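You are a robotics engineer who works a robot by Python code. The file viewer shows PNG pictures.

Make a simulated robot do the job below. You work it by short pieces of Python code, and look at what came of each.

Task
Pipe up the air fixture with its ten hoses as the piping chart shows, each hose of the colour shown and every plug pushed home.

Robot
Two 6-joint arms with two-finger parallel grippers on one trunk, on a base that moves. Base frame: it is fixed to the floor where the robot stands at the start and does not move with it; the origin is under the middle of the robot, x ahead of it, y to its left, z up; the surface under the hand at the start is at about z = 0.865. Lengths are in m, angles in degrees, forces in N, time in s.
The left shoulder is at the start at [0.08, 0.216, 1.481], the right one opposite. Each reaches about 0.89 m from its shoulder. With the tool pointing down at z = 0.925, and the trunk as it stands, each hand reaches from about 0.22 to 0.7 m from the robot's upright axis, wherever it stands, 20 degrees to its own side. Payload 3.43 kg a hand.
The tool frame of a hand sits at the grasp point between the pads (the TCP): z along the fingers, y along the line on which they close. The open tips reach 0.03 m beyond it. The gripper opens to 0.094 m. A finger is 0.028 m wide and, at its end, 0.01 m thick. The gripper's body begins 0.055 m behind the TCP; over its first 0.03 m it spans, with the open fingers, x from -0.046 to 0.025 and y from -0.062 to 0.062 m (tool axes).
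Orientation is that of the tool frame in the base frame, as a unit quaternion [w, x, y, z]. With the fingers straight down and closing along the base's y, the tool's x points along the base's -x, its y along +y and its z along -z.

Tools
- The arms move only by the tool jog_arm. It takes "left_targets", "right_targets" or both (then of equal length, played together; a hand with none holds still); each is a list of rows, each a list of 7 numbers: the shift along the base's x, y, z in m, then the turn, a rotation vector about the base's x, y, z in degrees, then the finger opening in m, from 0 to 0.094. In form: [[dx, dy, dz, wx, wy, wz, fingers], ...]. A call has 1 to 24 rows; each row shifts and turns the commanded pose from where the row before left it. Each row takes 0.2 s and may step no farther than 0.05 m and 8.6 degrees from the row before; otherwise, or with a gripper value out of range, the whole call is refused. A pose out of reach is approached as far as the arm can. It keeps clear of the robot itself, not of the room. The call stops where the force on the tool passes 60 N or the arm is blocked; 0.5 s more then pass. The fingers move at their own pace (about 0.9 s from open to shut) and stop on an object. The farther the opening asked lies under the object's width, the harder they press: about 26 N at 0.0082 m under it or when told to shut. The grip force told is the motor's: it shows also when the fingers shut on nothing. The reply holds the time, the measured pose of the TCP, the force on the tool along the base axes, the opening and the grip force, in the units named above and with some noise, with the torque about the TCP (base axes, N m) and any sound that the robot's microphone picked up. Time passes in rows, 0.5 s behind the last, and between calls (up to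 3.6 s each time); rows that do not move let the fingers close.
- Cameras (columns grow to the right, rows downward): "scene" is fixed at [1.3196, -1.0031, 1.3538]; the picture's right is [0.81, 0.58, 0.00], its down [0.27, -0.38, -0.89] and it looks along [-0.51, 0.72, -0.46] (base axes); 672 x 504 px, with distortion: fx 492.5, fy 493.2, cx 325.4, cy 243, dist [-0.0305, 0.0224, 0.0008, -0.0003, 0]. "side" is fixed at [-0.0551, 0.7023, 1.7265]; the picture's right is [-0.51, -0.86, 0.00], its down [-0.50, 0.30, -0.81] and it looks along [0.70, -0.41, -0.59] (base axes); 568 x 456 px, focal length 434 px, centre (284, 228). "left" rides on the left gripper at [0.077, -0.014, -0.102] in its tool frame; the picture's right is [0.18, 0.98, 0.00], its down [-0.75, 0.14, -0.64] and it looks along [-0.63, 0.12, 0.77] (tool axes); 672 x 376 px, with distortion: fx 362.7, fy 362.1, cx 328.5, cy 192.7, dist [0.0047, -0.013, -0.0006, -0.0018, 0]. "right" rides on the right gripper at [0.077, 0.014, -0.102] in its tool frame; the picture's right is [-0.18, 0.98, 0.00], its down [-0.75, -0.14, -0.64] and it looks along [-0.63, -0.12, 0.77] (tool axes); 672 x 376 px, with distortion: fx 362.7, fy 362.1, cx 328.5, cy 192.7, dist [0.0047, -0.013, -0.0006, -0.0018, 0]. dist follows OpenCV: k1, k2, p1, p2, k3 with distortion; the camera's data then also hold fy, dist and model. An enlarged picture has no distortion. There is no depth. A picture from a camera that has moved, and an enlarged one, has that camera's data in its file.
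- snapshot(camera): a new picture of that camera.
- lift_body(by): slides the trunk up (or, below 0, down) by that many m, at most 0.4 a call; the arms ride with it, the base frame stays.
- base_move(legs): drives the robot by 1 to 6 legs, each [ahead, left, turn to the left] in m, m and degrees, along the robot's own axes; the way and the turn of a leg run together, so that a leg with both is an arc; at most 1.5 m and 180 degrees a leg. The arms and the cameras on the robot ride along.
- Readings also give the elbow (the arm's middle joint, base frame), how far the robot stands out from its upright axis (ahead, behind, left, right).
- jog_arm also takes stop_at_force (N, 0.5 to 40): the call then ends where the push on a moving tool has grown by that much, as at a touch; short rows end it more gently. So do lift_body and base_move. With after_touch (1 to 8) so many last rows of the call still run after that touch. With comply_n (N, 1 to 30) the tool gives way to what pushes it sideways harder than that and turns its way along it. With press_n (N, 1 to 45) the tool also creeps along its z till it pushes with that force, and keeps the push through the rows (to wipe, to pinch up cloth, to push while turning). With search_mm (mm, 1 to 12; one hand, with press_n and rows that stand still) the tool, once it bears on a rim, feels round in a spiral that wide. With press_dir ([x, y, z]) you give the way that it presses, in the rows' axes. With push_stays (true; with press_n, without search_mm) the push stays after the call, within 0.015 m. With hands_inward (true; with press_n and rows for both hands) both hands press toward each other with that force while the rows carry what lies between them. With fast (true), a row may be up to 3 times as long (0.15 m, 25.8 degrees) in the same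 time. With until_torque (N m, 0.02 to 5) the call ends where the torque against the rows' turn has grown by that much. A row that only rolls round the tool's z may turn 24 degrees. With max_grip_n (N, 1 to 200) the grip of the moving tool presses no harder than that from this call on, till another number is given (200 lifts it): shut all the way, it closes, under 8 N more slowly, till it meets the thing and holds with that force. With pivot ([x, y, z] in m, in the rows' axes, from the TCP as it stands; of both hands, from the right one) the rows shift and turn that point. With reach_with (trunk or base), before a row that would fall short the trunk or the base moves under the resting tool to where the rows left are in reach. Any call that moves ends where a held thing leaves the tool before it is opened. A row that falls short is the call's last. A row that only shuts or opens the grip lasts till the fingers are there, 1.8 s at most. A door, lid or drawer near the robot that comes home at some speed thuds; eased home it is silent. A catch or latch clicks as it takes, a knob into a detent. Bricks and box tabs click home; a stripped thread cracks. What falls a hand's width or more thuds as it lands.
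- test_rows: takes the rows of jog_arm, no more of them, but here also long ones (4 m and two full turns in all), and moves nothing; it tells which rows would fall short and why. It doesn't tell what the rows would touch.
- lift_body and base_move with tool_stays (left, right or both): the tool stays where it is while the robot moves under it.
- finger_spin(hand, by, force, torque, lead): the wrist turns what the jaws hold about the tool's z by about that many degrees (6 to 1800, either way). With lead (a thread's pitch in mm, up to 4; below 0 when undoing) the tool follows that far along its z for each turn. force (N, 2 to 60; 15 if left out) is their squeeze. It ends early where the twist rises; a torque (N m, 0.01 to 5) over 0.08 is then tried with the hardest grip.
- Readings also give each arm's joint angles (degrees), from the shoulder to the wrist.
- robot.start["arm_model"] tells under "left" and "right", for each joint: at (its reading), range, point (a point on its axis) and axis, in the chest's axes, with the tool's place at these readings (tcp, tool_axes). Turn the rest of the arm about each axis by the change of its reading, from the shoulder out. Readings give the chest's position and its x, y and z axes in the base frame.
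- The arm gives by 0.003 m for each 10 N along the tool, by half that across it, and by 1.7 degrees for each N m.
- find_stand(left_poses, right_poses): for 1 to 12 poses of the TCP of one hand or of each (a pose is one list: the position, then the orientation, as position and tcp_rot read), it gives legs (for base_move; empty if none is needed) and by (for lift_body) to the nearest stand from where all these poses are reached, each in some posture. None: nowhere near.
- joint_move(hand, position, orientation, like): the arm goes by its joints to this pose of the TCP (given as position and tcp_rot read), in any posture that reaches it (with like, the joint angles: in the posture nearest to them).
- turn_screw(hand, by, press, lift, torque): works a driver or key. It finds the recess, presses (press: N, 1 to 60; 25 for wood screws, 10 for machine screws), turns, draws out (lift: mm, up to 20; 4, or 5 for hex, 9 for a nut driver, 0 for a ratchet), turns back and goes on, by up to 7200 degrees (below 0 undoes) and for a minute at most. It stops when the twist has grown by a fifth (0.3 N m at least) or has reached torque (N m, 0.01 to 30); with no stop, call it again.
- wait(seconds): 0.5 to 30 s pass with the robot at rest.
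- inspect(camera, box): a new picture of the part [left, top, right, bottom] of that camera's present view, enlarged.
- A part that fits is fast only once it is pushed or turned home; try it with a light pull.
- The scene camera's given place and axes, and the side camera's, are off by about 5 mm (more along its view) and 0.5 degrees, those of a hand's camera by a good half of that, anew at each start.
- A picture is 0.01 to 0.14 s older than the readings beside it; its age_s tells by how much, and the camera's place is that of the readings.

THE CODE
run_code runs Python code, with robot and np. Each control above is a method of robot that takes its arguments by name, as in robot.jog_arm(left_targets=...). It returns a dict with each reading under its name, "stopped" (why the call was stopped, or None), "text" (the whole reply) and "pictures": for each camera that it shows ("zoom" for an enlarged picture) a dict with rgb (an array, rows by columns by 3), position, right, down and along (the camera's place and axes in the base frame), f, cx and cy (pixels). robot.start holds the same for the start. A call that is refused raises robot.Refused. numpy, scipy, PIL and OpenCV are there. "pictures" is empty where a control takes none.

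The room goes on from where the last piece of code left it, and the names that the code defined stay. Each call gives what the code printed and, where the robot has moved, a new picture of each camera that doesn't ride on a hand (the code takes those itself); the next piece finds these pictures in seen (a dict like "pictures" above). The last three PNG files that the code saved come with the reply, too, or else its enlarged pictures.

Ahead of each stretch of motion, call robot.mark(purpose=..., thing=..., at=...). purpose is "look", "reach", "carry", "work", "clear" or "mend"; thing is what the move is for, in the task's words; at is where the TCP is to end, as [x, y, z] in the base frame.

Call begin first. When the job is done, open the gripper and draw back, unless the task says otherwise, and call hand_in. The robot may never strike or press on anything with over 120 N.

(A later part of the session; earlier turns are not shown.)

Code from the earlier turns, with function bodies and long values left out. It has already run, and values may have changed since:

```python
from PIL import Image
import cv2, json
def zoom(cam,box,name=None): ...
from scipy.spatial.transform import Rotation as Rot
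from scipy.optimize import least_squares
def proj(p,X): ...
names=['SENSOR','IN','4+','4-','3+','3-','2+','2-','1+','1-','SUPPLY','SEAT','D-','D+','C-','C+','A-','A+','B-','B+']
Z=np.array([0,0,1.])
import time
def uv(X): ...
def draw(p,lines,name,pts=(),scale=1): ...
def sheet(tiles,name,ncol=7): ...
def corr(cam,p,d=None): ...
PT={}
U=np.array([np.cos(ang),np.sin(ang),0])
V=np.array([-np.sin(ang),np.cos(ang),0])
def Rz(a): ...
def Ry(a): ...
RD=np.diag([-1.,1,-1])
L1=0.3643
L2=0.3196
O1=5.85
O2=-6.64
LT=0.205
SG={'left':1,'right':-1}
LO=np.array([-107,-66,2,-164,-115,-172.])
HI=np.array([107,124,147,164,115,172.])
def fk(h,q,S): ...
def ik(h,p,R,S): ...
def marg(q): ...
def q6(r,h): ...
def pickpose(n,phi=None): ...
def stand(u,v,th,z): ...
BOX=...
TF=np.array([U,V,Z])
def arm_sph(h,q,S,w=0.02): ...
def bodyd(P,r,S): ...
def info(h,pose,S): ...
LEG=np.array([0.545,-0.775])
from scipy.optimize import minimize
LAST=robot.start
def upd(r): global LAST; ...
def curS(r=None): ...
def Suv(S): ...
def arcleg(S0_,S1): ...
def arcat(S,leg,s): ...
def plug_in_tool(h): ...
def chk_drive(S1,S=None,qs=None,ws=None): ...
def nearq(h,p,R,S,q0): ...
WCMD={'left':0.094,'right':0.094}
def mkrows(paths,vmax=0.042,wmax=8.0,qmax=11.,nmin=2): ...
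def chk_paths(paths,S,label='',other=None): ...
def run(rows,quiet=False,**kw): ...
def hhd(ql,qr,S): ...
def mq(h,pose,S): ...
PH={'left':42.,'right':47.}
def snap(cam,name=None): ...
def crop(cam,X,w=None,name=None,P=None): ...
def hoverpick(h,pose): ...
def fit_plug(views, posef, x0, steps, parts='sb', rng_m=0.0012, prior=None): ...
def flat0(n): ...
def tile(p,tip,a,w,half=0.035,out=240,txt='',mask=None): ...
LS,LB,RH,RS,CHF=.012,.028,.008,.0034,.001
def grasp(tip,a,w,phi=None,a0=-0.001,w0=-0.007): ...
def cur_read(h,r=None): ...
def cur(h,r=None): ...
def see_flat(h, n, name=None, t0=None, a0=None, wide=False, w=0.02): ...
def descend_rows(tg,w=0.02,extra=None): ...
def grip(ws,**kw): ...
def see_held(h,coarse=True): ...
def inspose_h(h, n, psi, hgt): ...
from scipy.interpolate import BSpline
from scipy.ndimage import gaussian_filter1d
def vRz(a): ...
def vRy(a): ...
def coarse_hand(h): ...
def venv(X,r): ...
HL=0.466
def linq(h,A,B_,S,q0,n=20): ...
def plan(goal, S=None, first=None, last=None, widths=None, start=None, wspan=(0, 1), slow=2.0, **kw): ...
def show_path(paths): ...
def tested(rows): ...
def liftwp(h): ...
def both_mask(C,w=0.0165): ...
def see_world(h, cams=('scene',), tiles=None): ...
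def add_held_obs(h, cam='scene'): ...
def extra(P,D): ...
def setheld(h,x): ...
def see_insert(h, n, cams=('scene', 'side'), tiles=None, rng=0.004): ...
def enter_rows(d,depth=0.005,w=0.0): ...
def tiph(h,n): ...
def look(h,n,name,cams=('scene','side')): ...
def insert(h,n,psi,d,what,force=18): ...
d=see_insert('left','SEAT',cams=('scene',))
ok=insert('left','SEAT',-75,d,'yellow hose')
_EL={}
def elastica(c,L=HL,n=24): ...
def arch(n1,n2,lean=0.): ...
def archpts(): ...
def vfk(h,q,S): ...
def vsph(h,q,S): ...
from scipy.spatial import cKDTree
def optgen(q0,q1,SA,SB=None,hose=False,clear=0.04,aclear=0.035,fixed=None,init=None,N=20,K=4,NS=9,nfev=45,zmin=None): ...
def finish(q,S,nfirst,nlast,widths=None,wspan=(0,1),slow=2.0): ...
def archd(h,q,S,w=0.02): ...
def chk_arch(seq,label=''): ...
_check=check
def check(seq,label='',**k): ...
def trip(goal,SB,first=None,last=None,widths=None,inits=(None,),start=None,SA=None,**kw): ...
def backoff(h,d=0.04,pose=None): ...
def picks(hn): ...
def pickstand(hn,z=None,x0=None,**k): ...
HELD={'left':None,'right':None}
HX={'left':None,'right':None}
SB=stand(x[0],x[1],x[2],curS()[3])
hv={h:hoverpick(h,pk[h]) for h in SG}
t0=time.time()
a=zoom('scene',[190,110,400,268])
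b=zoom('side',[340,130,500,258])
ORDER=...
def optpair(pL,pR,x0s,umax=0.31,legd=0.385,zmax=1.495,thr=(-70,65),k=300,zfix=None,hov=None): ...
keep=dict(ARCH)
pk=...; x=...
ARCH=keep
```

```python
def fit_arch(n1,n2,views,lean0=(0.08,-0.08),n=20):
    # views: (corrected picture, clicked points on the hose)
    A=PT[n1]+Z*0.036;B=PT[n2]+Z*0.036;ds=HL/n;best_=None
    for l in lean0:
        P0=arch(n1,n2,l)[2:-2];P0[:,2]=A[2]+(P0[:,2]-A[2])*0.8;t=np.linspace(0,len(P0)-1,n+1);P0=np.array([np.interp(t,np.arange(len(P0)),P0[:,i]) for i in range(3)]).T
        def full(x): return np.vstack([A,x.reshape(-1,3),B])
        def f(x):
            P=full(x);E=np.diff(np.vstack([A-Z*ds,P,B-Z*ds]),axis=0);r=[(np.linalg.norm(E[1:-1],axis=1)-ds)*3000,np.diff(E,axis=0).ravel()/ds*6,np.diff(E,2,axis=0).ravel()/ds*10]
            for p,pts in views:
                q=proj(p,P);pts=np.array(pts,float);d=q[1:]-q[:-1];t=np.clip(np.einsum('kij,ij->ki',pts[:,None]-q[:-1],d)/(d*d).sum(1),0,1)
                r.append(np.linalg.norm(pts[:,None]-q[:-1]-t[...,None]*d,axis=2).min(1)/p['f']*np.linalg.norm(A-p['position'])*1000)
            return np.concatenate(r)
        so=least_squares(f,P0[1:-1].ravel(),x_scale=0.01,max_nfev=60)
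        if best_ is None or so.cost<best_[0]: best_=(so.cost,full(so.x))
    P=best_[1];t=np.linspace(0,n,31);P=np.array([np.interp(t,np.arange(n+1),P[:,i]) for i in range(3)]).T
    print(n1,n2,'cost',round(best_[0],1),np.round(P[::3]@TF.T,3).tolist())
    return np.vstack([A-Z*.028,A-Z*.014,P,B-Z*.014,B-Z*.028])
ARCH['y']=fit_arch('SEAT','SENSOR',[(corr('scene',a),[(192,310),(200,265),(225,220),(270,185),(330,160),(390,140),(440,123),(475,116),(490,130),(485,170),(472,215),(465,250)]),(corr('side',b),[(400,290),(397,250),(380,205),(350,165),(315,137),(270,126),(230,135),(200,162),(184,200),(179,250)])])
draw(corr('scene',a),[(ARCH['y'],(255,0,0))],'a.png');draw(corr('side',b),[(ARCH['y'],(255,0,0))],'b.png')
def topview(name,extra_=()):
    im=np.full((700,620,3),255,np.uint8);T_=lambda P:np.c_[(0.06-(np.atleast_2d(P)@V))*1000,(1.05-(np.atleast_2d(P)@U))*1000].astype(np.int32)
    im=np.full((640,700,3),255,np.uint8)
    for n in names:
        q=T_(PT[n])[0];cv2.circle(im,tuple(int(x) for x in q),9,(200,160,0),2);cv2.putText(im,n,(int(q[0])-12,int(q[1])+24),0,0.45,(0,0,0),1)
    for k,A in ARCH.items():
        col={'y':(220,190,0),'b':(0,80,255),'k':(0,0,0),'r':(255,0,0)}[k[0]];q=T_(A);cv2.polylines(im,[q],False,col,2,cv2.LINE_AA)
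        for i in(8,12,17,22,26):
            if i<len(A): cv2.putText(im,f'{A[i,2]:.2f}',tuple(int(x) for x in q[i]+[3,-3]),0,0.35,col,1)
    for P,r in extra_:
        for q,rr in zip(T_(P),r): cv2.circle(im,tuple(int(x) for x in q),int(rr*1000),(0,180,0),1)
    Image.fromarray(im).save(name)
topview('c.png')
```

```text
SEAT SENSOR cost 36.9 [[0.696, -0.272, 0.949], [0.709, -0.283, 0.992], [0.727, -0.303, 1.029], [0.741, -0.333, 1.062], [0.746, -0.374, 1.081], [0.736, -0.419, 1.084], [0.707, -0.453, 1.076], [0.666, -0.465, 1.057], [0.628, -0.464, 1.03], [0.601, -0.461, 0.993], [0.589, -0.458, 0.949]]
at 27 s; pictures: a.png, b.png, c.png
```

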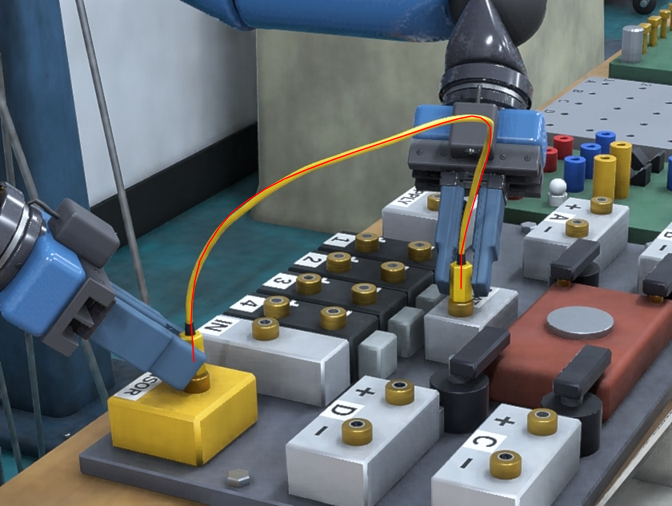

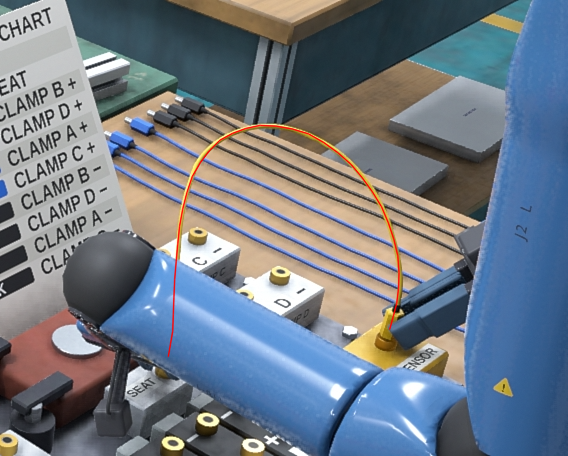

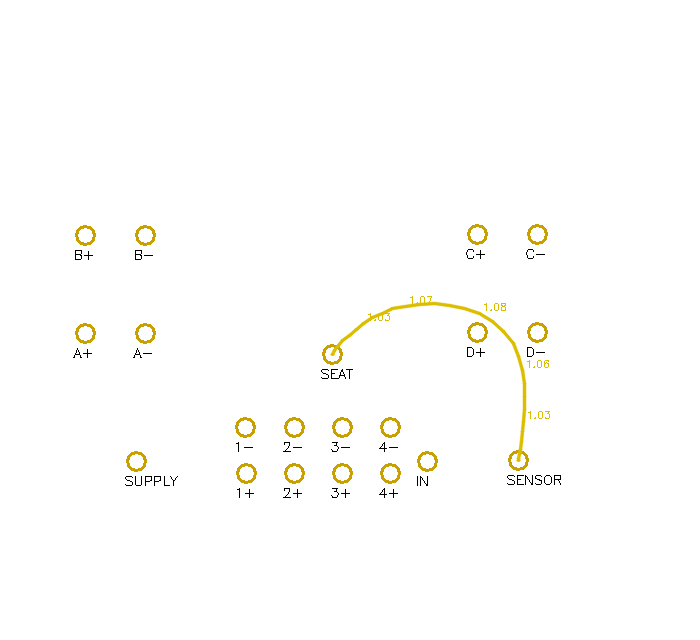

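```python
def pickstand(hn,zfix=None,x0=None,zmax=1.5,pk=None,**k):
    pk=pk or picks(hn);vv=PT[hn+'Nt']@V
    x,m=optpair(pk['left'],pk['right'],x0 or [(0.3,max(vv+0.23,-0.45),-50,1.47)],zmax=zmax,zfix=zfix,umax=0.308,**k);print('stand',np.round(x,3),'margin',round(m,1));return x
x=pickstand('b1',zfix=curS()[3]);SB=stand(*x)
for h in SG: print(info(h,hv[h],SB),'|',info(h,pk[h],SB))
WCMD={'left':0.02,'right':0.02}
T=trip(hv,SB,first={h:backoff(h) for h in SG},clear=0.05,inits=[{'left':np.array([20,10,120,0,-90,-90.]),'right':np.array([-20,0,100,20,-80,-40.])},{'left':np.array([15,40,80,0,-70,-90.]),'right':np.array([-20,0,100,20,-80,-40.])}])
WCMD={'left':0.0,'right':0.0}
```

```text
stand [  0.292  -0.379 -46.783   1.481] margin 7.7
[   8   28   45  -45  -41 -115] m=23 env lanes 0.054 body 0.114 | unreach
[ -45   39   28   -2 -109   -2] m=6 env lanes 0.059 body 0.097 | unreach
cost 2.82
arms 1 left arm 0.027 headsL@0.0; left fing -0.003 work@0.0; left body 0.067 @0.2; left marg 18.081 @1.0; right arm 0.048 front@0.0; right fing -0.002 front@0.0; right body 0.063 @0.27; right marg 7.999 @1.0 | hands 0.191@0.0 | span 0.217..0.334
   arches  left y 0.002@0.02; right y 0.002@0.02
left [[0.697, -0.273, 0.901], [0.693, -0.257, 0.918], [0.695, -0.246, 0.942], [0.709, -0.238, 0.969], [0.729, -0.226, 0.984], [0.752, -0.212, 0.992], [0.778, -0.197, 0.998], [0.807, -0.182, 1.004], [0.837, -0.168, 1.011]]
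right [[0.59, -0.459, 0.903], [0.578, -0.471, 0.919], [0.572, -0.485, 0.936], [0.578, -0.501, 0.952], [0.59, -0.512, 0.964], [0.608, -0.516, 0.97], [0.629, -0.516, 0.972], [0.654, -0.515, 0.97], [0.682, -0.512, 0.968]]
drive left arm 0.090 chart@0.62; left fing 0.051 chart@0.62; left body 0.106 @0.04; left marg 18.081 @0.0; right arm 0.150 CD@0.0; right fing 0.067 CD@0.0; right body 0.106 @0.92; right marg 7.999 @0.0 | hands 0.301@0.04 | span 0.334..0.334
   arches  all over 0.03
  leg [  0.08   -0.045 -31.268] umax 0.292 leg dist 0.47
arms 2 left arm 0.054 lanes@1.0; left fing 0.017 lanes@1.0; left body 0.106 @0.0; left marg 18.081 @0.0; right arm 0.059 lanes@1.0; right fing 0.014 lanes@1.0; right body 0.097 @1.0; right marg 5.585 @1.0 | hands 0.003@1.0 | span 0.305..0.441
   arches  left y 0.007@1.0
left [[0.865, -0.572, 1.011], [0.904, -0.585, 1.007], [0.941, -0.596, 1.003], [0.973, -0.604, 0.996], [1.004, -0.609, 0.984], [1.036, -0.61, 0.962], [1.062, -0.607, 0.934], [1.075, -0.603, 0.909], [1.078, -0.603, 0.888]]
right [[0.553, -0.786, 0.968], [0.585, -0.774, 0.949], [0.611, -0.76, 0.937], [0.629, -0.746, 0.932], [0.637, -0.728, 0.931], [0.629, -0.701, 0.928], [0.605, -0.667, 0.916], [0.575, -0.634, 0.9], [0.543, -0.603, 0.885]]
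rows 10 11
at 27 s; pictures: none, as the robot has not moved
```

```python
def hoverpick(h,pose):
    p,R=pose
    return (p-R[:,2]*0.033,R) if h=='right' else (p+Z*0.024,R)
def setw(paths,w0,w1,span=(0.5,1)):
    for P in paths.values(): P['w']=np.interp(np.linspace(0,1,200),span,[w0,w1])
def leave(T,what,nxt,at,w1=0.02):
    setw(T['A'],0.024,w1);rows=mkrows(T['A'])
    if not tested(rows): return False
    robot.mark(purpose='clear',thing=what,at=[float(a) for a in T['A'][list(T['A'])[-1]]['p'][-1]])
    grip({h:0.024 for h in T['A']},quiet=True);r=run(rows,quiet=True)
    if r['stopped']: return False
    print('forces',r['left_contact_force'],r['right_contact_force'],[l for l in r['text'].split('\n') if 'heard' in l]);return True
def drive(SB,purpose,thing,at):
    leg=chk_drive(SB);robot.mark(purpose=purpose,thing=thing,at=[float(a) for a in at])
    r=upd(robot.base_move(legs=[leg]));print('landed',np.round(Suv(curS()),3),'aim',np.round(Suv(SB),3),r['stopped'],[l for l in r['text'].split('\n') if 'heard' in l]);return not r['stopped']
def second(T,goal=None,last=None):
    T2=trip(goal or T['goal'],None,last=last or T['last'],inits=[T['x2']],**{**T['kw'],'nfev':12});rows=mkrows(T2['A'])
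    return rows if tested(rows) else None
pk=picks('b1');hv={h:hoverpick(h,pk[h]) for h in SG}
for h in SG: print(info(h,hv[h],SB),'|',info(h,pk[h],SB))
if leave(T,'yellow hose','blue hose',pk['right'][0]) and drive(SB,'reach','blue hose',pk['right'][0]):
    tl=look(None,'SEAT',None)+look(None,'SENSOR',None);sheet(tl,'a.png',4)
    rows=second(T,hv)
```

```text
[   8   28   43  -46  -40 -113] m=21 env lanes 0.048 body 0.115 | [   8   33   30  -55  -35 -103] m=8 env lanes 0.024 body 0.116
[ -45   38   28   -2 -109   -2] m=6 env lanes 0.055 body 0.097 | [ -45   34   30   -2 -107   -2] m=8 env lanes 0.031 body 0.097
rows 10 every row is in reach
forces [0.1, 0.2, -0.5] [0.0, 1.3, -0.2] []
drive left arm 0.091 chart@0.62; left fing 0.050 chart@0.58; left body 0.106 @0.58; left marg 19.000 @0.0; right arm 0.145 CD@0.0; right fing 0.061 CD@0.0; right body 0.106 @0.58; right marg 8.000 @0.0 | hands 0.296@0.58 | span 0.331..0.331
   arches  all over 0.03
  leg [  0.079  -0.045 -31.268] umax 0.292 leg dist 0.47
landed [  0.295  -0.376 -46.836   1.48 ] aim [  0.292  -0.379 -46.783   1.481] None []
cost 1.96
arms left arm 0.048 lanes@1.0; left fing 0.011 lanes@1.0; left body 0.105 @0.0; left marg 18.713 @0.0; right arm 0.055 lanes@1.0; right fing 0.011 lanes@1.0; right body 0.097 @1.0; right marg 4.839 @1.0 | hands 0.007@1.0 | span 0.301..0.444
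   arches  left y 0.007@1.0
left [[0.863, -0.57, 1.007], [0.905, -0.588, 1.002], [0.946, -0.604, 0.996], [0.982, -0.614, 0.985], [1.016, -0.617, 0.968], [1.048, -0.615, 0.943], [1.069, -0.609, 0.917], [1.078, -0.604, 0.898], [1.078, -0.603, 0.882]]
right [[0.552, -0.781, 0.962], [0.585, -0.77, 0.947], [0.613, -0.757, 0.937], [0.633, -0.743, 0.933], [0.643, -0.724, 0.933], [0.634, -0.696, 0.927], [0.606, -0.663, 0.913], [0.574, -0.632, 0.896], [0.54, -0.603, 0.882]]
rows 11 every row is in reach
at 34 s; pictures: scene, side, a.png
```

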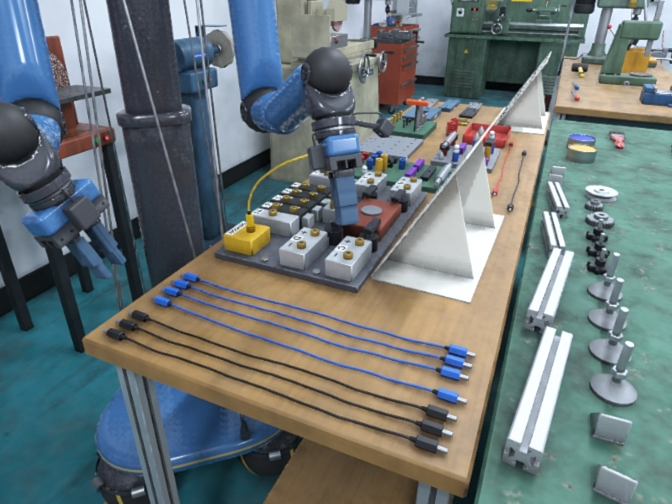

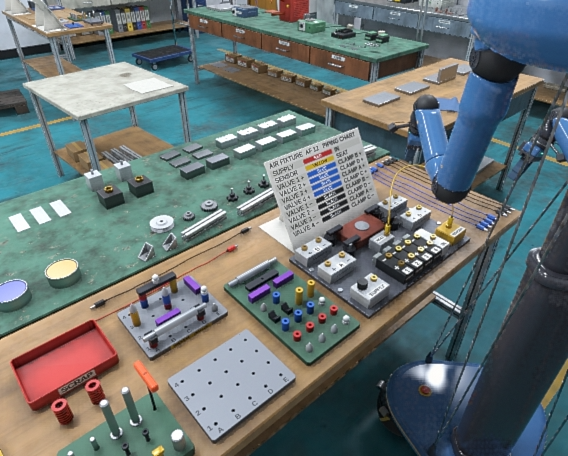

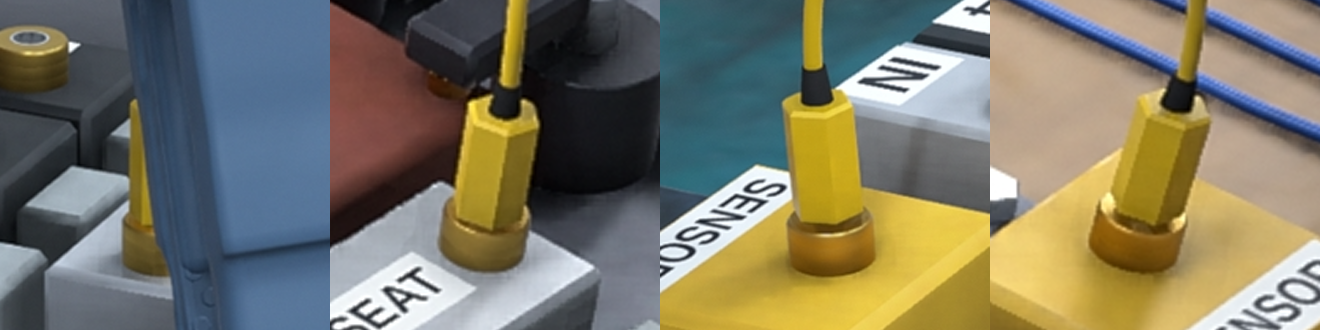

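```python
def seated(n,cams=('scene','side'),tiles=None):
    views=[(corr(c,crop(c,PT[n]+Z*0.015)),None) for c in cams]
    f=lambda x:(PT[n]+np.array([x[2],x[3],x[0]-LS]),-Z,Rz(x[1]*5000)@U)
    x,sc=fit_plug(views,f,np.zeros(4),[np.arange(-1,5)*0.0008,np.arange(0,60,7.5)/5000,[0],[0]],parts='b',prior=[.01,.1,.0003,.0003],rng_m=0.0008)
    if tiles is not None:
        for p,_ in views: tiles.append(tile(p,*f(x),0.03,330,n,lambda P:P[:,2]<PT[n][2]))
    print(n,'gap %.2f mm, score %.1f'%(x[0]*1000,sc));return x[0]
tl=[];seated('SENSOR',tiles=tl);seated('SEAT',('side',),tl);sheet(tl,'a.png',3)
crop('scene',PT['SENSOR']+Z*0.012,56,'b.png');
```

```text
SENSOR gap 0.56 mm, score 22.9
SEAT gap 0.29 mm, score 23.5
at 34 s; pictures: a.png, b.png
```

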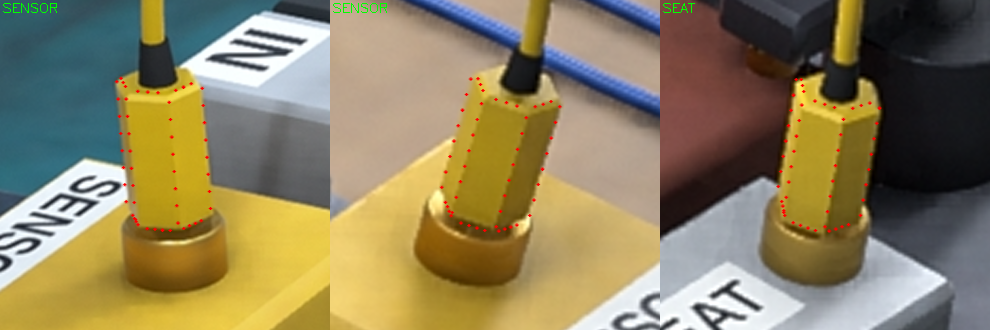

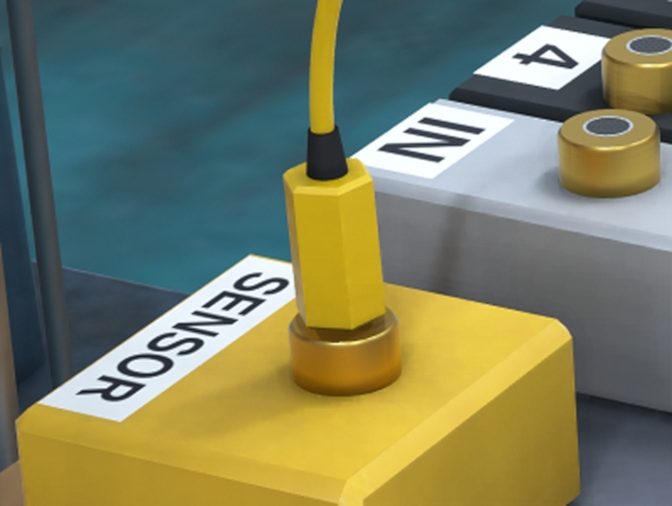

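```python
def aim_pick(hn,side,name='a.png',hands=(('left','F'),('right','N')),wide=True):
    tg={};tl=[]
    for h,s in hands:
        t0,a0=flat0(hn+s);tip,a,t=see_flat(h,hn+s,wide=wide);tl.append(t)
        if abs(np.degrees(np.arcsin(np.cross(a0,a)[2])))<1.5: a=a0
        tg[h]=grasp(tip+V*side,a,Z,PH[h])
    sheet(tl,name,len(tl));return tg
r=run(rows,quiet=True);print(r['stopped'],r['left_contact_force'],r['right_contact_force'])
tg=aim_pick('b1',0.0012)
for h in SG: print(h,'to go',np.round(uv(tg[h][0]-cur(h)[0])*1000,1))
```

```text
None [0.3, -0.1, 0.6] [0.0, 0.1, -0.2]
left b1F seen off [1.2 0.  0. ] yaw 0.7 score 21.7
right b1N seen off [-0.4  0.3  0. ] yaw -0.2 score 21.1
left to go [  1.1   2.7 -24.1]
right to go [-19.8   1.7 -21.9]
at 36 s; pictures: scene, side, a.png
```

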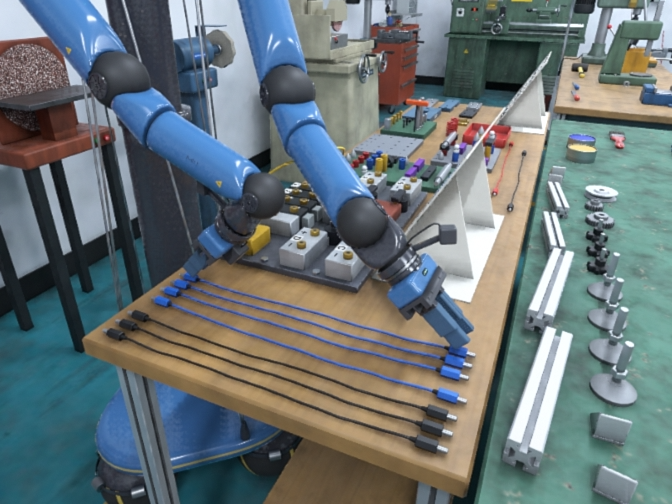

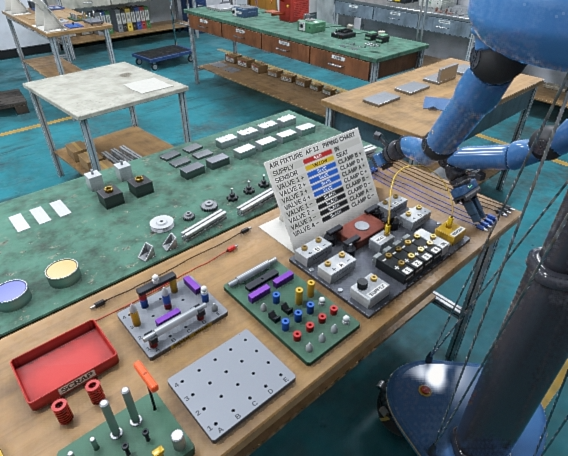

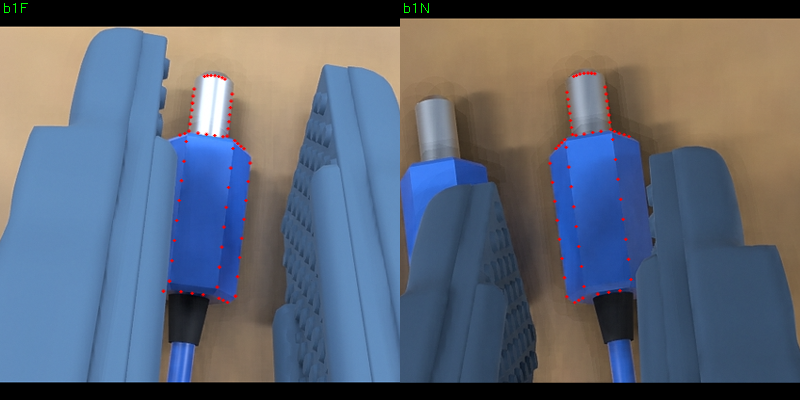

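```python
def take(tg,what,name='a.png'):
    rows=descend_rows(tg)
    if not tested(rows): return False
    robot.mark(purpose='reach',thing=what,at=[float(a) for a in list(tg.values())[-1][0]])
    r=run(rows,quiet=True);F={h:np.array(r[h+'_contact_force']) for h in tg}
    print('down',r['stopped'],F,{h:np.round(uv(cur(h)[0]-tg[h][0])*1000,1) for h in tg})
    if r['stopped'] or max(np.linalg.norm(f) for f in F.values())>7: print('NOT CLOSED');return False
    r=grip({h:0.0 for h in tg},quiet=True);print('grip',[(r[h+'_width'],r[h+'_grasp_force'],r[h+'_contact_force']) for h in tg])
    sheet([see_held(h) for h in tg],name,len(tg))
    for h in tg: x=HX[h];setheld(h,[x[0],x[1]*.5,x[2],np.clip(x[3]*.3,-.0005,.0005),0,x[5]])
    return True
def insstand(job,S0_=None,pre=0.09,z=None,umax=0.30,x0=None):
    S0_=S0_ or curS();x_=Suv(S0_);z=z or S0_[3];AP,AR=archpts()
    ps={h:[inspose_h(h,n,p,-0.012),backoff(h,pre,inspose_h(h,n,p,0.02))] for h,(n,p) in job.items()}
    def f(x):
        S=stand(x[0],x[1],x[2]*100,z);m=18.
        for h,L in ps.items():
            for p in L:
                mm=mq(h,p,S);m=min(m,mm)
                if mm>-10:
                    q=ik(h,*p,S)[0];P,r,_,_=arm_sph(h,q,S);wr=fk(h,q,S);m=min(m,300*(bodyd(P,r,S)-0.01),abs(q[4])-15,150*(np.linalg.norm((wr[4]-wr[2])[:2])-0.03),300*(0.015+np.min(np.linalg.norm(P[-13:-2,None]-AP[None],axis=2)-r[-13:-2,None])))
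        return -m+15*np.hypot(x[0]-x_[0],x[1]-x_[1])+0.06*abs(x[2]*100-x_[2])+500*(max(0,x[0]-umax)+max(0,.39-np.hypot(x[0]-LEG[0],x[1]-LEG[1])))
    b=min([minimize(f,x,method='Nelder-Mead',options=dict(maxfev=300,initial_simplex=np.array(x)+np.vstack([np.zeros(3),np.diag([-.05,.05,.1])]))) for x in x0 or ([.22,-.35,-.15],[.2,-.2,0.],[.22,-.4,-.35])],key=lambda r:r.fun)
    S=stand(b.x[0],b.x[1],b.x[2]*100,z);print('stand',np.round(Suv(S),3))
    for h,L in ps.items(): print('  ',h,job[h],info(h,L[0],S),{k:round(v,3) for k,v in archd(h,ik(h,*L[0],S)[0],S,0.024).items() if v<0.03})
    return S
def plan_carry(job,SB,inits=(None,),hgt=0.010,**kw):
    goal={h:inspose_h(h,n,p,hgt) for h,(n,p) in job.items()};last={h:(goal[h][0]+Z*0.02-goal[h][1][:,2]*0.012,goal[h][1]) for h in job}
    return trip(goal,SB,first={h:liftwp(h) for h in job},last=last,hose=True,inits=inits,**kw)
if take(tg,'blue hose'):
    BOX['lanes']=([.51,-.81,.85],[1.085,-.622,.866])
    job={'left':('4+',10),'right':('C+',95)};Si=insstand(job)
    T=plan_carry(job,Si,inits=[{'left':np.array([-10,0,110,-20,-70,0.]),'right':np.array([-10,10,90,30,-80,-70.])}])
```

```text
descend left arm 0.024 lanes@1.0; left fing -0.013 lanes@0.98; left body 0.115 @0.0; left marg 9.538 @1.0; right arm 0.031 lanes@1.0; right fing -0.013 lanes@1.0; right body 0.097 @1.0; right marg 4.107 @0.0 | hands 0.009@0.0 | span 0.447..0.468
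   arches  left y 0.007@0.06
rows 6 every row is in reach
down None {'left': array([-2.7, -0.5,  3.2]), 'right': array([ 0.6, -0.3, -0.5])} {'left': array([-1. , -0.1,  0. ]), 'right': array([0.8, 0.4, 0.7])}
grip [(0.0146, 26.6, [-1.3, 0.7, 4.4]), (0.0145, 25.8, [0.2, 0.1, -0.2])]
left held: along -0.3 w 0.2 y -0.1 mm pitch 1.6 yaw -0.6 roll -2 score 23.1
right held: along 2.0 w -0.2 y 0.1 mm pitch 1.0 yaw -0.2 roll -0 score 21.7
stand [ 0.168 -0.469 16.248  1.48 ]
   left ('4+', 10) [-43 -15 106 -28 -59  45] m=41 env front 0.056 body 0.102 {}
   right ('C+', 95) [  10   34   40   49  -78 -101] m=18 env CD 0.048 body 0.117 {}
cost 142.29
arms 1 left arm 0.027 lanes@0.0; left fing 0.003 table@0.0; left body 0.102 @1.0; left marg 9.797 @0.0; right arm 0.032 lanes@0.0; right fing 0.002 lanes@0.0; right body 0.097 @0.06; right marg 3.302 @0.12 | hands 0.013@0.12 | span 0.352..0.467
   arches  left y 0.004@0.1
left [[1.078, -0.601, 0.859], [1.078, -0.6, 0.894], [1.065, -0.6, 0.939], [1.009, -0.617, 0.997], [0.955, -0.653, 1.033], [0.943, -0.686, 1.064], [0.942, -0.701, 1.107], [0.928, -0.692, 1.163], [0.897, -0.655, 1.228]]
right [[0.517, -0.603, 0.857], [0.538, -0.599, 0.877], [0.559, -0.581, 0.886], [0.523, -0.577, 0.934], [0.495, -0.599, 0.97], [0.506, -0.638, 0.981], [0.542, -0.689, 0.98], [0.584, -0.747, 0.988], [0.592, -0.805, 1.031]]
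drive left arm 0.143 front@0.0; left fing 0.133 chart@0.29; left body 0.102 @0.0; left marg 17.614 @0.0; right arm 0.185 front@0.83; right fing 0.094 headsR@1.0; right body 0.103 @0.08; right marg 24.335 @0.0 | hands 0.249@0.12 | span 0.361..0.361
   arches  right y 0.001@0.88
  leg [-0.102 -0.129 63.048] umax 0.294 leg dist 0.471
arms 2 left arm 0.078 front@1.0; left fing 0.008 front@1.0; left body 0.099 @0.78; left marg 17.614 @0.0; right arm 0.026 CD@0.39; right fing 0.008 CD@1.0; right body 0.103 @0.08; right marg 22.053 @0.1 | hands 0.187@0.96 | span 0.242..0.361
   arches  right y -0.042@0.29
left [[0.689, -0.058, 1.228], [0.715, -0.067, 1.219], [0.743, -0.111, 1.187], [0.756, -0.167, 1.145], [0.754, -0.214, 1.099], [0.726, -0.23, 1.033], [0.685, -0.23, 0.992], [0.604, -0.297, 0.959], [0.577, -0.33, 0.923]]
right [[0.685, -0.397, 1.031], [0.614, -0.347, 0.989], [0.639, -0.319, 0.965], [0.741, -0.345, 0.972], [0.84, -0.414, 0.98], [0.858, -0.435, 0.974], [0.828, -0.422, 0.966], [0.817, -0.425, 0.954], [0.815, -0.417, 0.923]]
rows 27 22
at 39 s; pictures: scene, side, a.png
```

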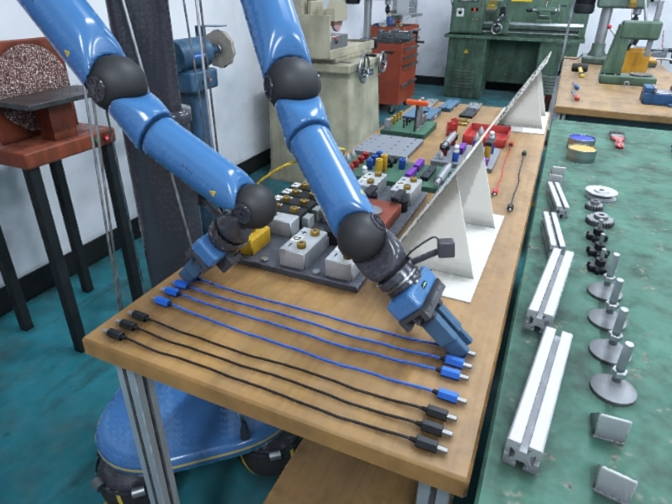

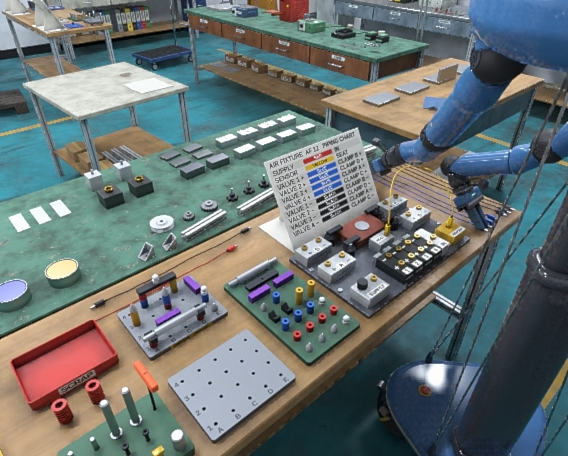

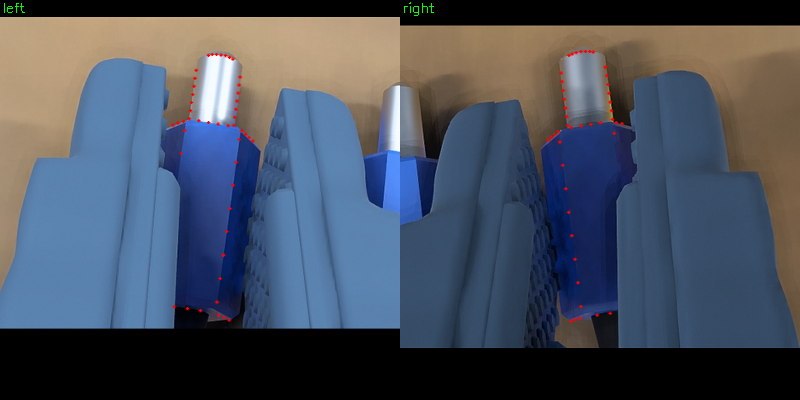

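```python
def archpts(curtain=False):
    P=np.vstack(list(ARCH.values()))
    if curtain:
        P=np.vstack([P]+[P[P[:,2]-d>0.93]-Z*d for d in np.arange(0.03,0.2,0.03)]);return P,np.full(len(P),0.004)
    return P,np.where(P[:,2]<0.942,0.008,0.003)
import inspect as _insp
_archpts=archpts
def with_curtain(fn):
    def g(*a,**k):
        global archpts
        archpts=lambda:_archpts(True)
        try: return fn(*a,**k)
        finally: archpts=_archpts
    return g
if not hasattr(optgen,'wrapped'): optgen=with_curtain(optgen);optgen.wrapped=True
def insstand(job,S0_=None,pre=0.09,z=None,umax=0.30,x0=None,cap=12.):
    S0_=S0_ or curS();x_=Suv(S0_);z=z or S0_[3];AP,AR=archpts()
    ps={h:[inspose_h(h,n,p,-0.012),backoff(h,pre,inspose_h(h,n,p,0.02))] for h,(n,p) in job.items()}
    def f(x):
        S=stand(x[0],x[1],x[2]*100,z);m=cap
        for h,L in ps.items():
            for p in L:
                mm=mq(h,p,S);m=min(m,mm)
                if mm>-10:
                    q=ik(h,*p,S)[0];P,r,_,_=arm_sph(h,q,S);wr=fk(h,q,S);m=min(m,300*(bodyd(P,r,S)-0.025),abs(q[4])-15,150*(np.linalg.norm((wr[4]-wr[2])[:2])-0.06),300*(0.015+np.min(np.linalg.norm(P[-13:-2,None]-AP[None],axis=2)-r[-13:-2,None])))
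        return -m+15*np.hypot(x[0]-x_[0],x[1]-x_[1])+0.08*abs(x[2]*100-x_[2])+500*(max(0,x[0]-umax)+max(0,.39-np.hypot(x[0]-LEG[0],x[1]-LEG[1])))
    b=min([minimize(f,x,method='Nelder-Mead',options=dict(maxfev=300,initial_simplex=np.array(x)+np.vstack([np.zeros(3),np.diag([-.05,.05,.1])]))) for x in x0 or ([.22,-.35,-.15],[.2,-.2,0.],[.2,-.45,-.35])],key=lambda r:r.fun)
    S=stand(b.x[0],b.x[1],b.x[2]*100,z);print('stand',np.round(Suv(S),3))
    for h,L in ps.items(): print('  ',h,job[h],info(h,L[0],S),{k:round(v,3) for k,v in archd(h,ik(h,*L[0],S)[0],S,0.024).items() if v<0.03})
    return S
def plan_carry(job,SB,inits=None,hgt=0.010,up=0.08,**kw):
    goal={h:inspose_h(h,n,p,hgt) for h,(n,p) in job.items()};last={h:(goal[h][0]+Z*0.02-goal[h][1][:,2]*0.012,goal[h][1]) for h in job}
    if inits is None: inits=[{h:ik(h,goal[h][0]+Z*up-goal[h][1][:,2]*0.06,goal[h][1],SB)[0] for h in job}]
    return trip(goal,SB,first={h:liftwp(h) for h in job},last=last,hose=True,inits=inits,**kw)
job={'left':('4+',5),'right':('C+',90)};Si=insstand(job)
T=plan_carry(job,Si)
```

```text
stand [ 0.219 -0.382 -5.629  1.48 ]
   left ('4+', 5) [-55 -25 114 -40 -72  72] m=33 env front 0.058 body 0.092 {}
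   right ('C+', 90) [  -7   37   34   49  -77 -103] m=12 env CD 0.048 body 0.113 {}
cost 5.96
arms 1 left arm 0.027 lanes@0.0; left fing 0.003 table@0.0; left body 0.070 @1.0; left marg 9.797 @0.0; right arm 0.032 lanes@0.0; right fing 0.002 lanes@0.0; right body 0.097 @0.06; right marg 3.645 @0.14 | hands 0.015@0.12 | span 0.200..0.467
   arches  left y 0.005@0.12
left [[1.078, -0.601, 0.859], [1.077, -0.601, 0.885], [1.052, -0.617, 0.922], [0.997, -0.636, 0.961], [0.922, -0.64, 0.993], [0.836, -0.623, 1.013], [0.749, -0.594, 1.028], [0.663, -0.567, 1.036], [0.582, -0.543, 1.044]]
right [[0.517, -0.603, 0.857], [0.53, -0.604, 0.877], [0.57, -0.633, 0.901], [0.603, -0.678, 0.911], [0.619, -0.722, 0.911], [0.625, -0.762, 0.912], [0.626, -0.797, 0.916], [0.627, -0.828, 0.927], [0.623, -0.855, 0.95]]
drive left arm 0.161 front@0.0; left fing 0.129 front@0.25; left body 0.070 @0.0; left marg 10.784 @0.0; right arm 0.135 CD@1.0; right fing 0.040 CD@1.0; right body 0.113 @0.54; right marg 14.567 @0.0 | hands 0.154@0.88 | span 0.326..0.326
   arches  all over 0.03
  leg [-0.066 -0.039 41.17 ] umax 0.294 leg dist 0.471
arms 2 left arm 0.079 front@1.0; left fing 0.008 front@1.0; left body 0.070 @0.0; left marg 10.784 @0.0; right arm 0.063 chart@1.0; right fing 0.008 CD@1.0; right body 0.112 @0.82; right marg 14.567 @0.0 | hands 0.154@0.0 | span 0.254..0.326
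   arches  all over 0.03
left [[0.545, -0.318, 1.044], [0.544, -0.317, 1.032], [0.545, -0.317, 1.019], [0.547, -0.319, 1.002], [0.554, -0.322, 0.983], [0.562, -0.327, 0.964], [0.569, -0.33, 0.947], [0.574, -0.331, 0.934], [0.577, -0.33, 0.923]]
right [[0.782, -0.526, 0.95], [0.787, -0.518, 0.952], [0.792, -0.508, 0.954], [0.798, -0.492, 0.955], [0.805, -0.47, 0.955], [0.811, -0.445, 0.952], [0.815, -0.428, 0.945], [0.815, -0.421, 0.934], [0.815, -0.417, 0.923]]
rows 21 7
at 39 s; pictures: none, as the robot has not moved
```

```python
def carry1(T,job,what):
    rows=mkrows(T['A'])
    if not tested(rows): return False
    h=list(job)[-1];at=inspose_h(h,*job[h],-0.012)[0];robot.mark(purpose='carry',thing=what,at=[float(a) for a in at])
    r=run(rows,quiet=True);print('lifted',r['stopped'],[(r[h+'_width'],r[h+'_contact_force']) for h in job],[l for l in r['text'].split('\n') if 'heard' in l])
    if r['stopped'] or min(r[h+'_width'] for h in job)<0.011: return False
    return True
def carry2(T,job,what):
    h=list(job)[-1];at=inspose_h(h,*job[h],-0.012)[0];return drive(T['SB'],'carry',what,at)
if carry1(T,job,'blue hose'):
    snap('scene','b.png');carry2(T,job,'blue hose')
    keepx={h:HX[h].copy() for h in SG};sheet([see_held(h) for h in SG],'a.png',2)
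    for h in SG: setheld(h,keepx[h])
```

```text
rows 21 left hand would fall short: row 20, 21 (row 20: the arm would meet the robot's body; short by 0.014 m and 3.0 degrees; no clear posture reaches the last pose from here; it does with the base 0.0 m ahead and -0.1 to the left; it does with the tool turned by [-6.0, 10.0, -9.0] degrees about the base axes; with reach_with the robot looks for a place from which the rows are in reach)
at 39 s; pictures: scene, side
```

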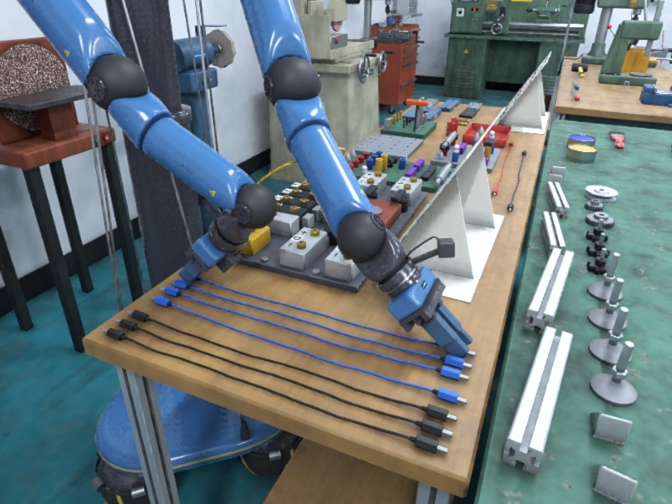

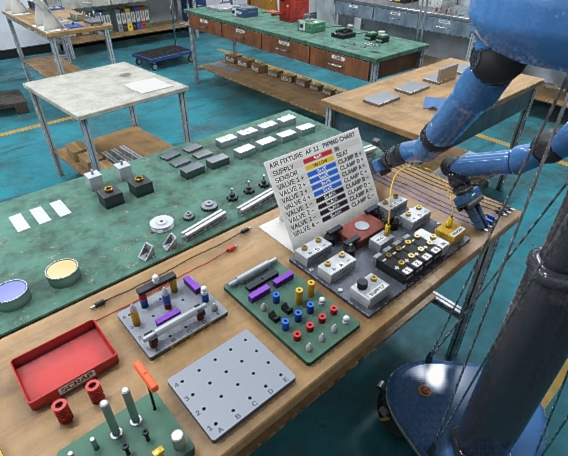

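```python
S=curS()
def relbody(X,S): return (np.array(X)-[S[0],S[1],S[3]])@Rz(S[2])
for i in(170,180,190,199):
    q=T['A']['left']['q'][i];p,R,sh,e,w=fk('left',q,S);print(np.round(q),'wrist',relbody(w,S),'elbow',relbody(e,S),'cam',relbody(p+R@[.086,-.014,-.113],S))
def probe(h,q):
    p0,R0_=cur_read(h);qs=q6(LAST,h);rows=[]
    for t in np.linspace(0,1,6)[1:]:
        p,R=fk(h,qs+(q-qs)*t,S)[:2];rows.append(list(p-p0)+list(np.degrees(Rot.from_matrix(R@R0_.T).as_rotvec()))+[0.]);p0,R0_=p,R
    return robot.test_rows(**{h+'_targets':rows})['text']
for z in(-0.42,-0.36,-0.3,-0.24,-0.18):
    out=[]
    for y in(0.16,0.1,0.05,0.0,-0.05):
        lim=None
        for x in np.arange(0.24,0.08,-0.02):
            R=Rz(S[2])@Ry(-42)@RD;w=np.array([S[0],S[1],S[3]])+Rz(S[2])@[x,y,z];s=ik('left',w+R[:,2]*LT,R,S)
            if not s or marg(s[0])<0: lim=f'({x:.2f})';break
            t=probe('left',s[0])
            if 'body' in t.split(';')[0]: lim=f'{x:.2f}';break
        out.append(lim)
    print(z,out)
```

```text
[-46. -15. 126. -49. -97.   7.] wrist [ 0.254   0.034  -0.2794] elbow [ 0.0397  0.2571 -0.3595] cam [ 0.2443  0.1101 -0.3803]
[-53. -19. 130. -49. -98.  18.] wrist [ 0.216   0.0329 -0.2738] elbow [ 0.031   0.2807 -0.3549] cam [ 0.2111  0.0962 -0.3835]
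[ -61.  -22.  133.  -49. -100.   29.] wrist [ 0.1802  0.0338 -0.2676] elbow [ 0.0307  0.304  -0.3498] cam [ 0.1795  0.0834 -0.3842]
[ -69.  -24.  136.  -49. -102.   39.] wrist [ 0.1499  0.0361 -0.2614] elbow [ 0.0374  0.3233 -0.3453] cam [ 0.1521  0.0729 -0.3826]
-0.42 [None, None, None, None, None]
-0.36 [None, None, None, None, None]
-0.3 [None, None, None, None, None]
-0.24 ['(0.18)', '(0.10)', None, None, None]
-0.18 ['(0.24)', '(0.24)', '(0.18)', '(0.10)', '(0.10)']
at 39 s; pictures: scene, side
```

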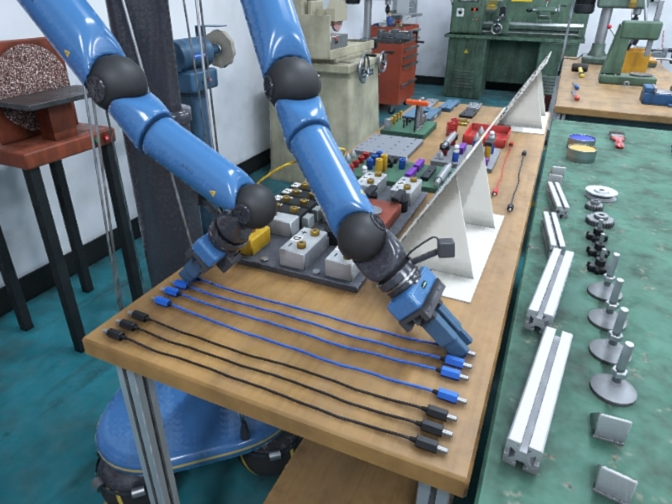

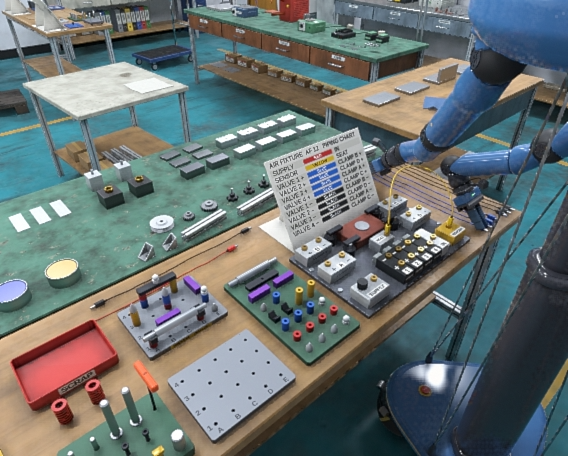

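```python
q=T['A']['left']['q'][-1].copy()
print(probe('left',q)[:150])
for j,ds in((0,(-10,10,25)),(1,(-8,8)),(2,(-8,5)),(3,(-20,20,49)),(4,(-8,10)),(5,(-30,30))):
    for d in ds:
        q2=q.copy();q2[j]+=d;print(j,d,probe('left',q2)[:100])
```

```text
left hand would fall short: row 1, 2, 3, 4, 5 (row 1: the arm would meet the other arm; short by 0.061 m and 11.0 degrees; no clear posture reaches th
0 -10 left hand would fall short: row 1, 2, 3, 4, 5 (row 1: the arm would meet the other arm; short by 0.0
0 10 left hand would fall short: row 1, 2, 3, 4, 5 (row 1: the arm would meet the other arm; short by 0.0
0 25 left hand would fall short: row 1, 2, 3, 4, 5 (row 1: the arm would meet the other arm; short by 0.0
1 -8 left hand would fall short: row 1, 2, 3, 4, 5 (row 1: the arm would meet the other arm; short by 0.0
1 8 left hand would fall short: row 1, 2, 3, 4, 5 (row 1: the arm would meet the other arm; short by 0.0
2 -8 left hand would fall short: row 1, 2, 3, 4, 5 (row 1: the arm would meet the other arm; short by 0.0
2 5 left hand would fall short: row 1, 2, 3, 4, 5 (row 1: the arm would meet the other arm; short by 0.0
3 -20 left hand would fall short: row 1, 2, 3, 4, 5 (row 1: the arm would meet the other arm; short by 0.0
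3 20 left hand would fall short: row 1, 2, 3, 4, 5 (row 1: the arm would meet the other arm; short by 0.0
3 49 left hand would fall short: row 1, 2, 3, 4, 5 (row 1: the arm would meet the other arm; short by 0.0
4 -8 left hand would fall short: row 1, 2, 3, 4, 5 (row 1: the arm would meet the other arm; short by 0.0
4 10 left hand would fall short: row 1, 2, 3, 4, 5 (row 1: the arm would meet the other arm; short by 0.0
5 -30 left hand would fall short: row 1, 2, 3, 4, 5 (row 1: the arm would meet the other arm; short by 0.0
5 30 left hand would fall short: row 1, 2, 3, 4, 5 (row 1: the arm would meet the other arm; short by 0.0
at 39 s; pictures: scene, side
```

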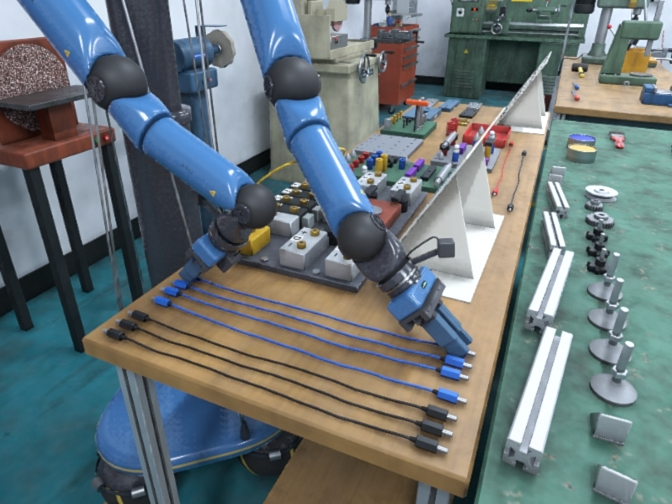

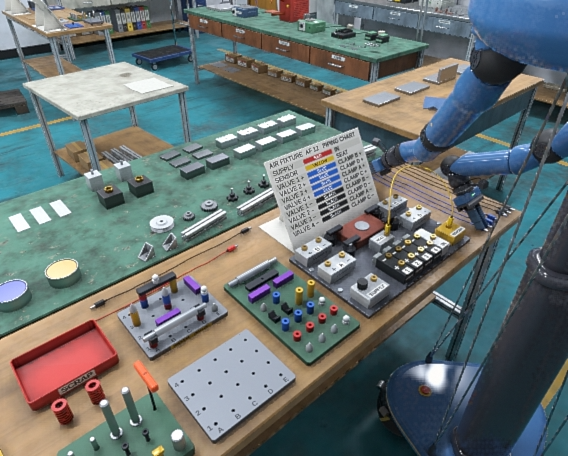

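```python
def probe2(ql,qr=np.array([30,20,80,0,-90,0.])):
    kw={}
    for h,q,tt in(('left',ql,[0,0,0,.25,.5,.75,1]),('right',qr,[.33,.66,1,1,1,1,1])):
        p0,R0_=cur_read(h);qs=q6(LAST,h);rows=[]
        for t in tt:
            p,R=fk(h,qs+(q-qs)*t,S)[:2];rows.append(list(p-p0)+list(np.degrees(Rot.from_matrix(R@R0_.T).as_rotvec()))+[0.]);p0,R0_=p,R
        kw[h+'_targets']=rows
    return robot.test_rows(**kw)['text']
print(probe2(q)[:150])
for z in(-0.45,-0.39,-0.33,-0.27,-0.21):
    out=[]
    for y in(0.16,0.1,0.05,0.0,-0.05,-0.1):
        lim=None
        for x in np.arange(0.24,0.07,-0.02):
            R=Rz(S[2])@Ry(-42)@RD;w=np.array([S[0],S[1],S[3]])+Rz(S[2])@[x,y,z];s=ik('left',w+R[:,2]*LT,R,S)
            if not s or marg(s[0])<0: lim=f'({x:.2f})';break
            t=probe2(s[0])
            if not t.startswith('every'): lim=f'{x:.2f}'+('b' if 'body' in t.split(';')[0] else '?');break
        out.append(lim)
    print(z,out)
```

```text
left hand would fall short: row 7 (row 7: the arm would meet the robot's body; short by 0.033 m and 8.0 degrees; no clear posture reaches the last pos
-0.45 ['0.08b', '0.12b', '0.16b', '0.18b', '0.22b', '0.24b']
-0.39 ['0.08b', '0.12b', '0.16b', '0.18b', '0.22b', '0.24b']
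-0.33 ['0.08b', '0.12b', '0.16b', '0.18b', '0.22b', '0.24b']
-0.27 ['0.08b', '0.12b', '0.16b', '0.18b', '0.22b', '0.24b']
-0.21 ['(0.22)', '(0.18)', '0.16b', '0.18b', '0.22b', '0.24b']
at 39 s; pictures: scene, side
```

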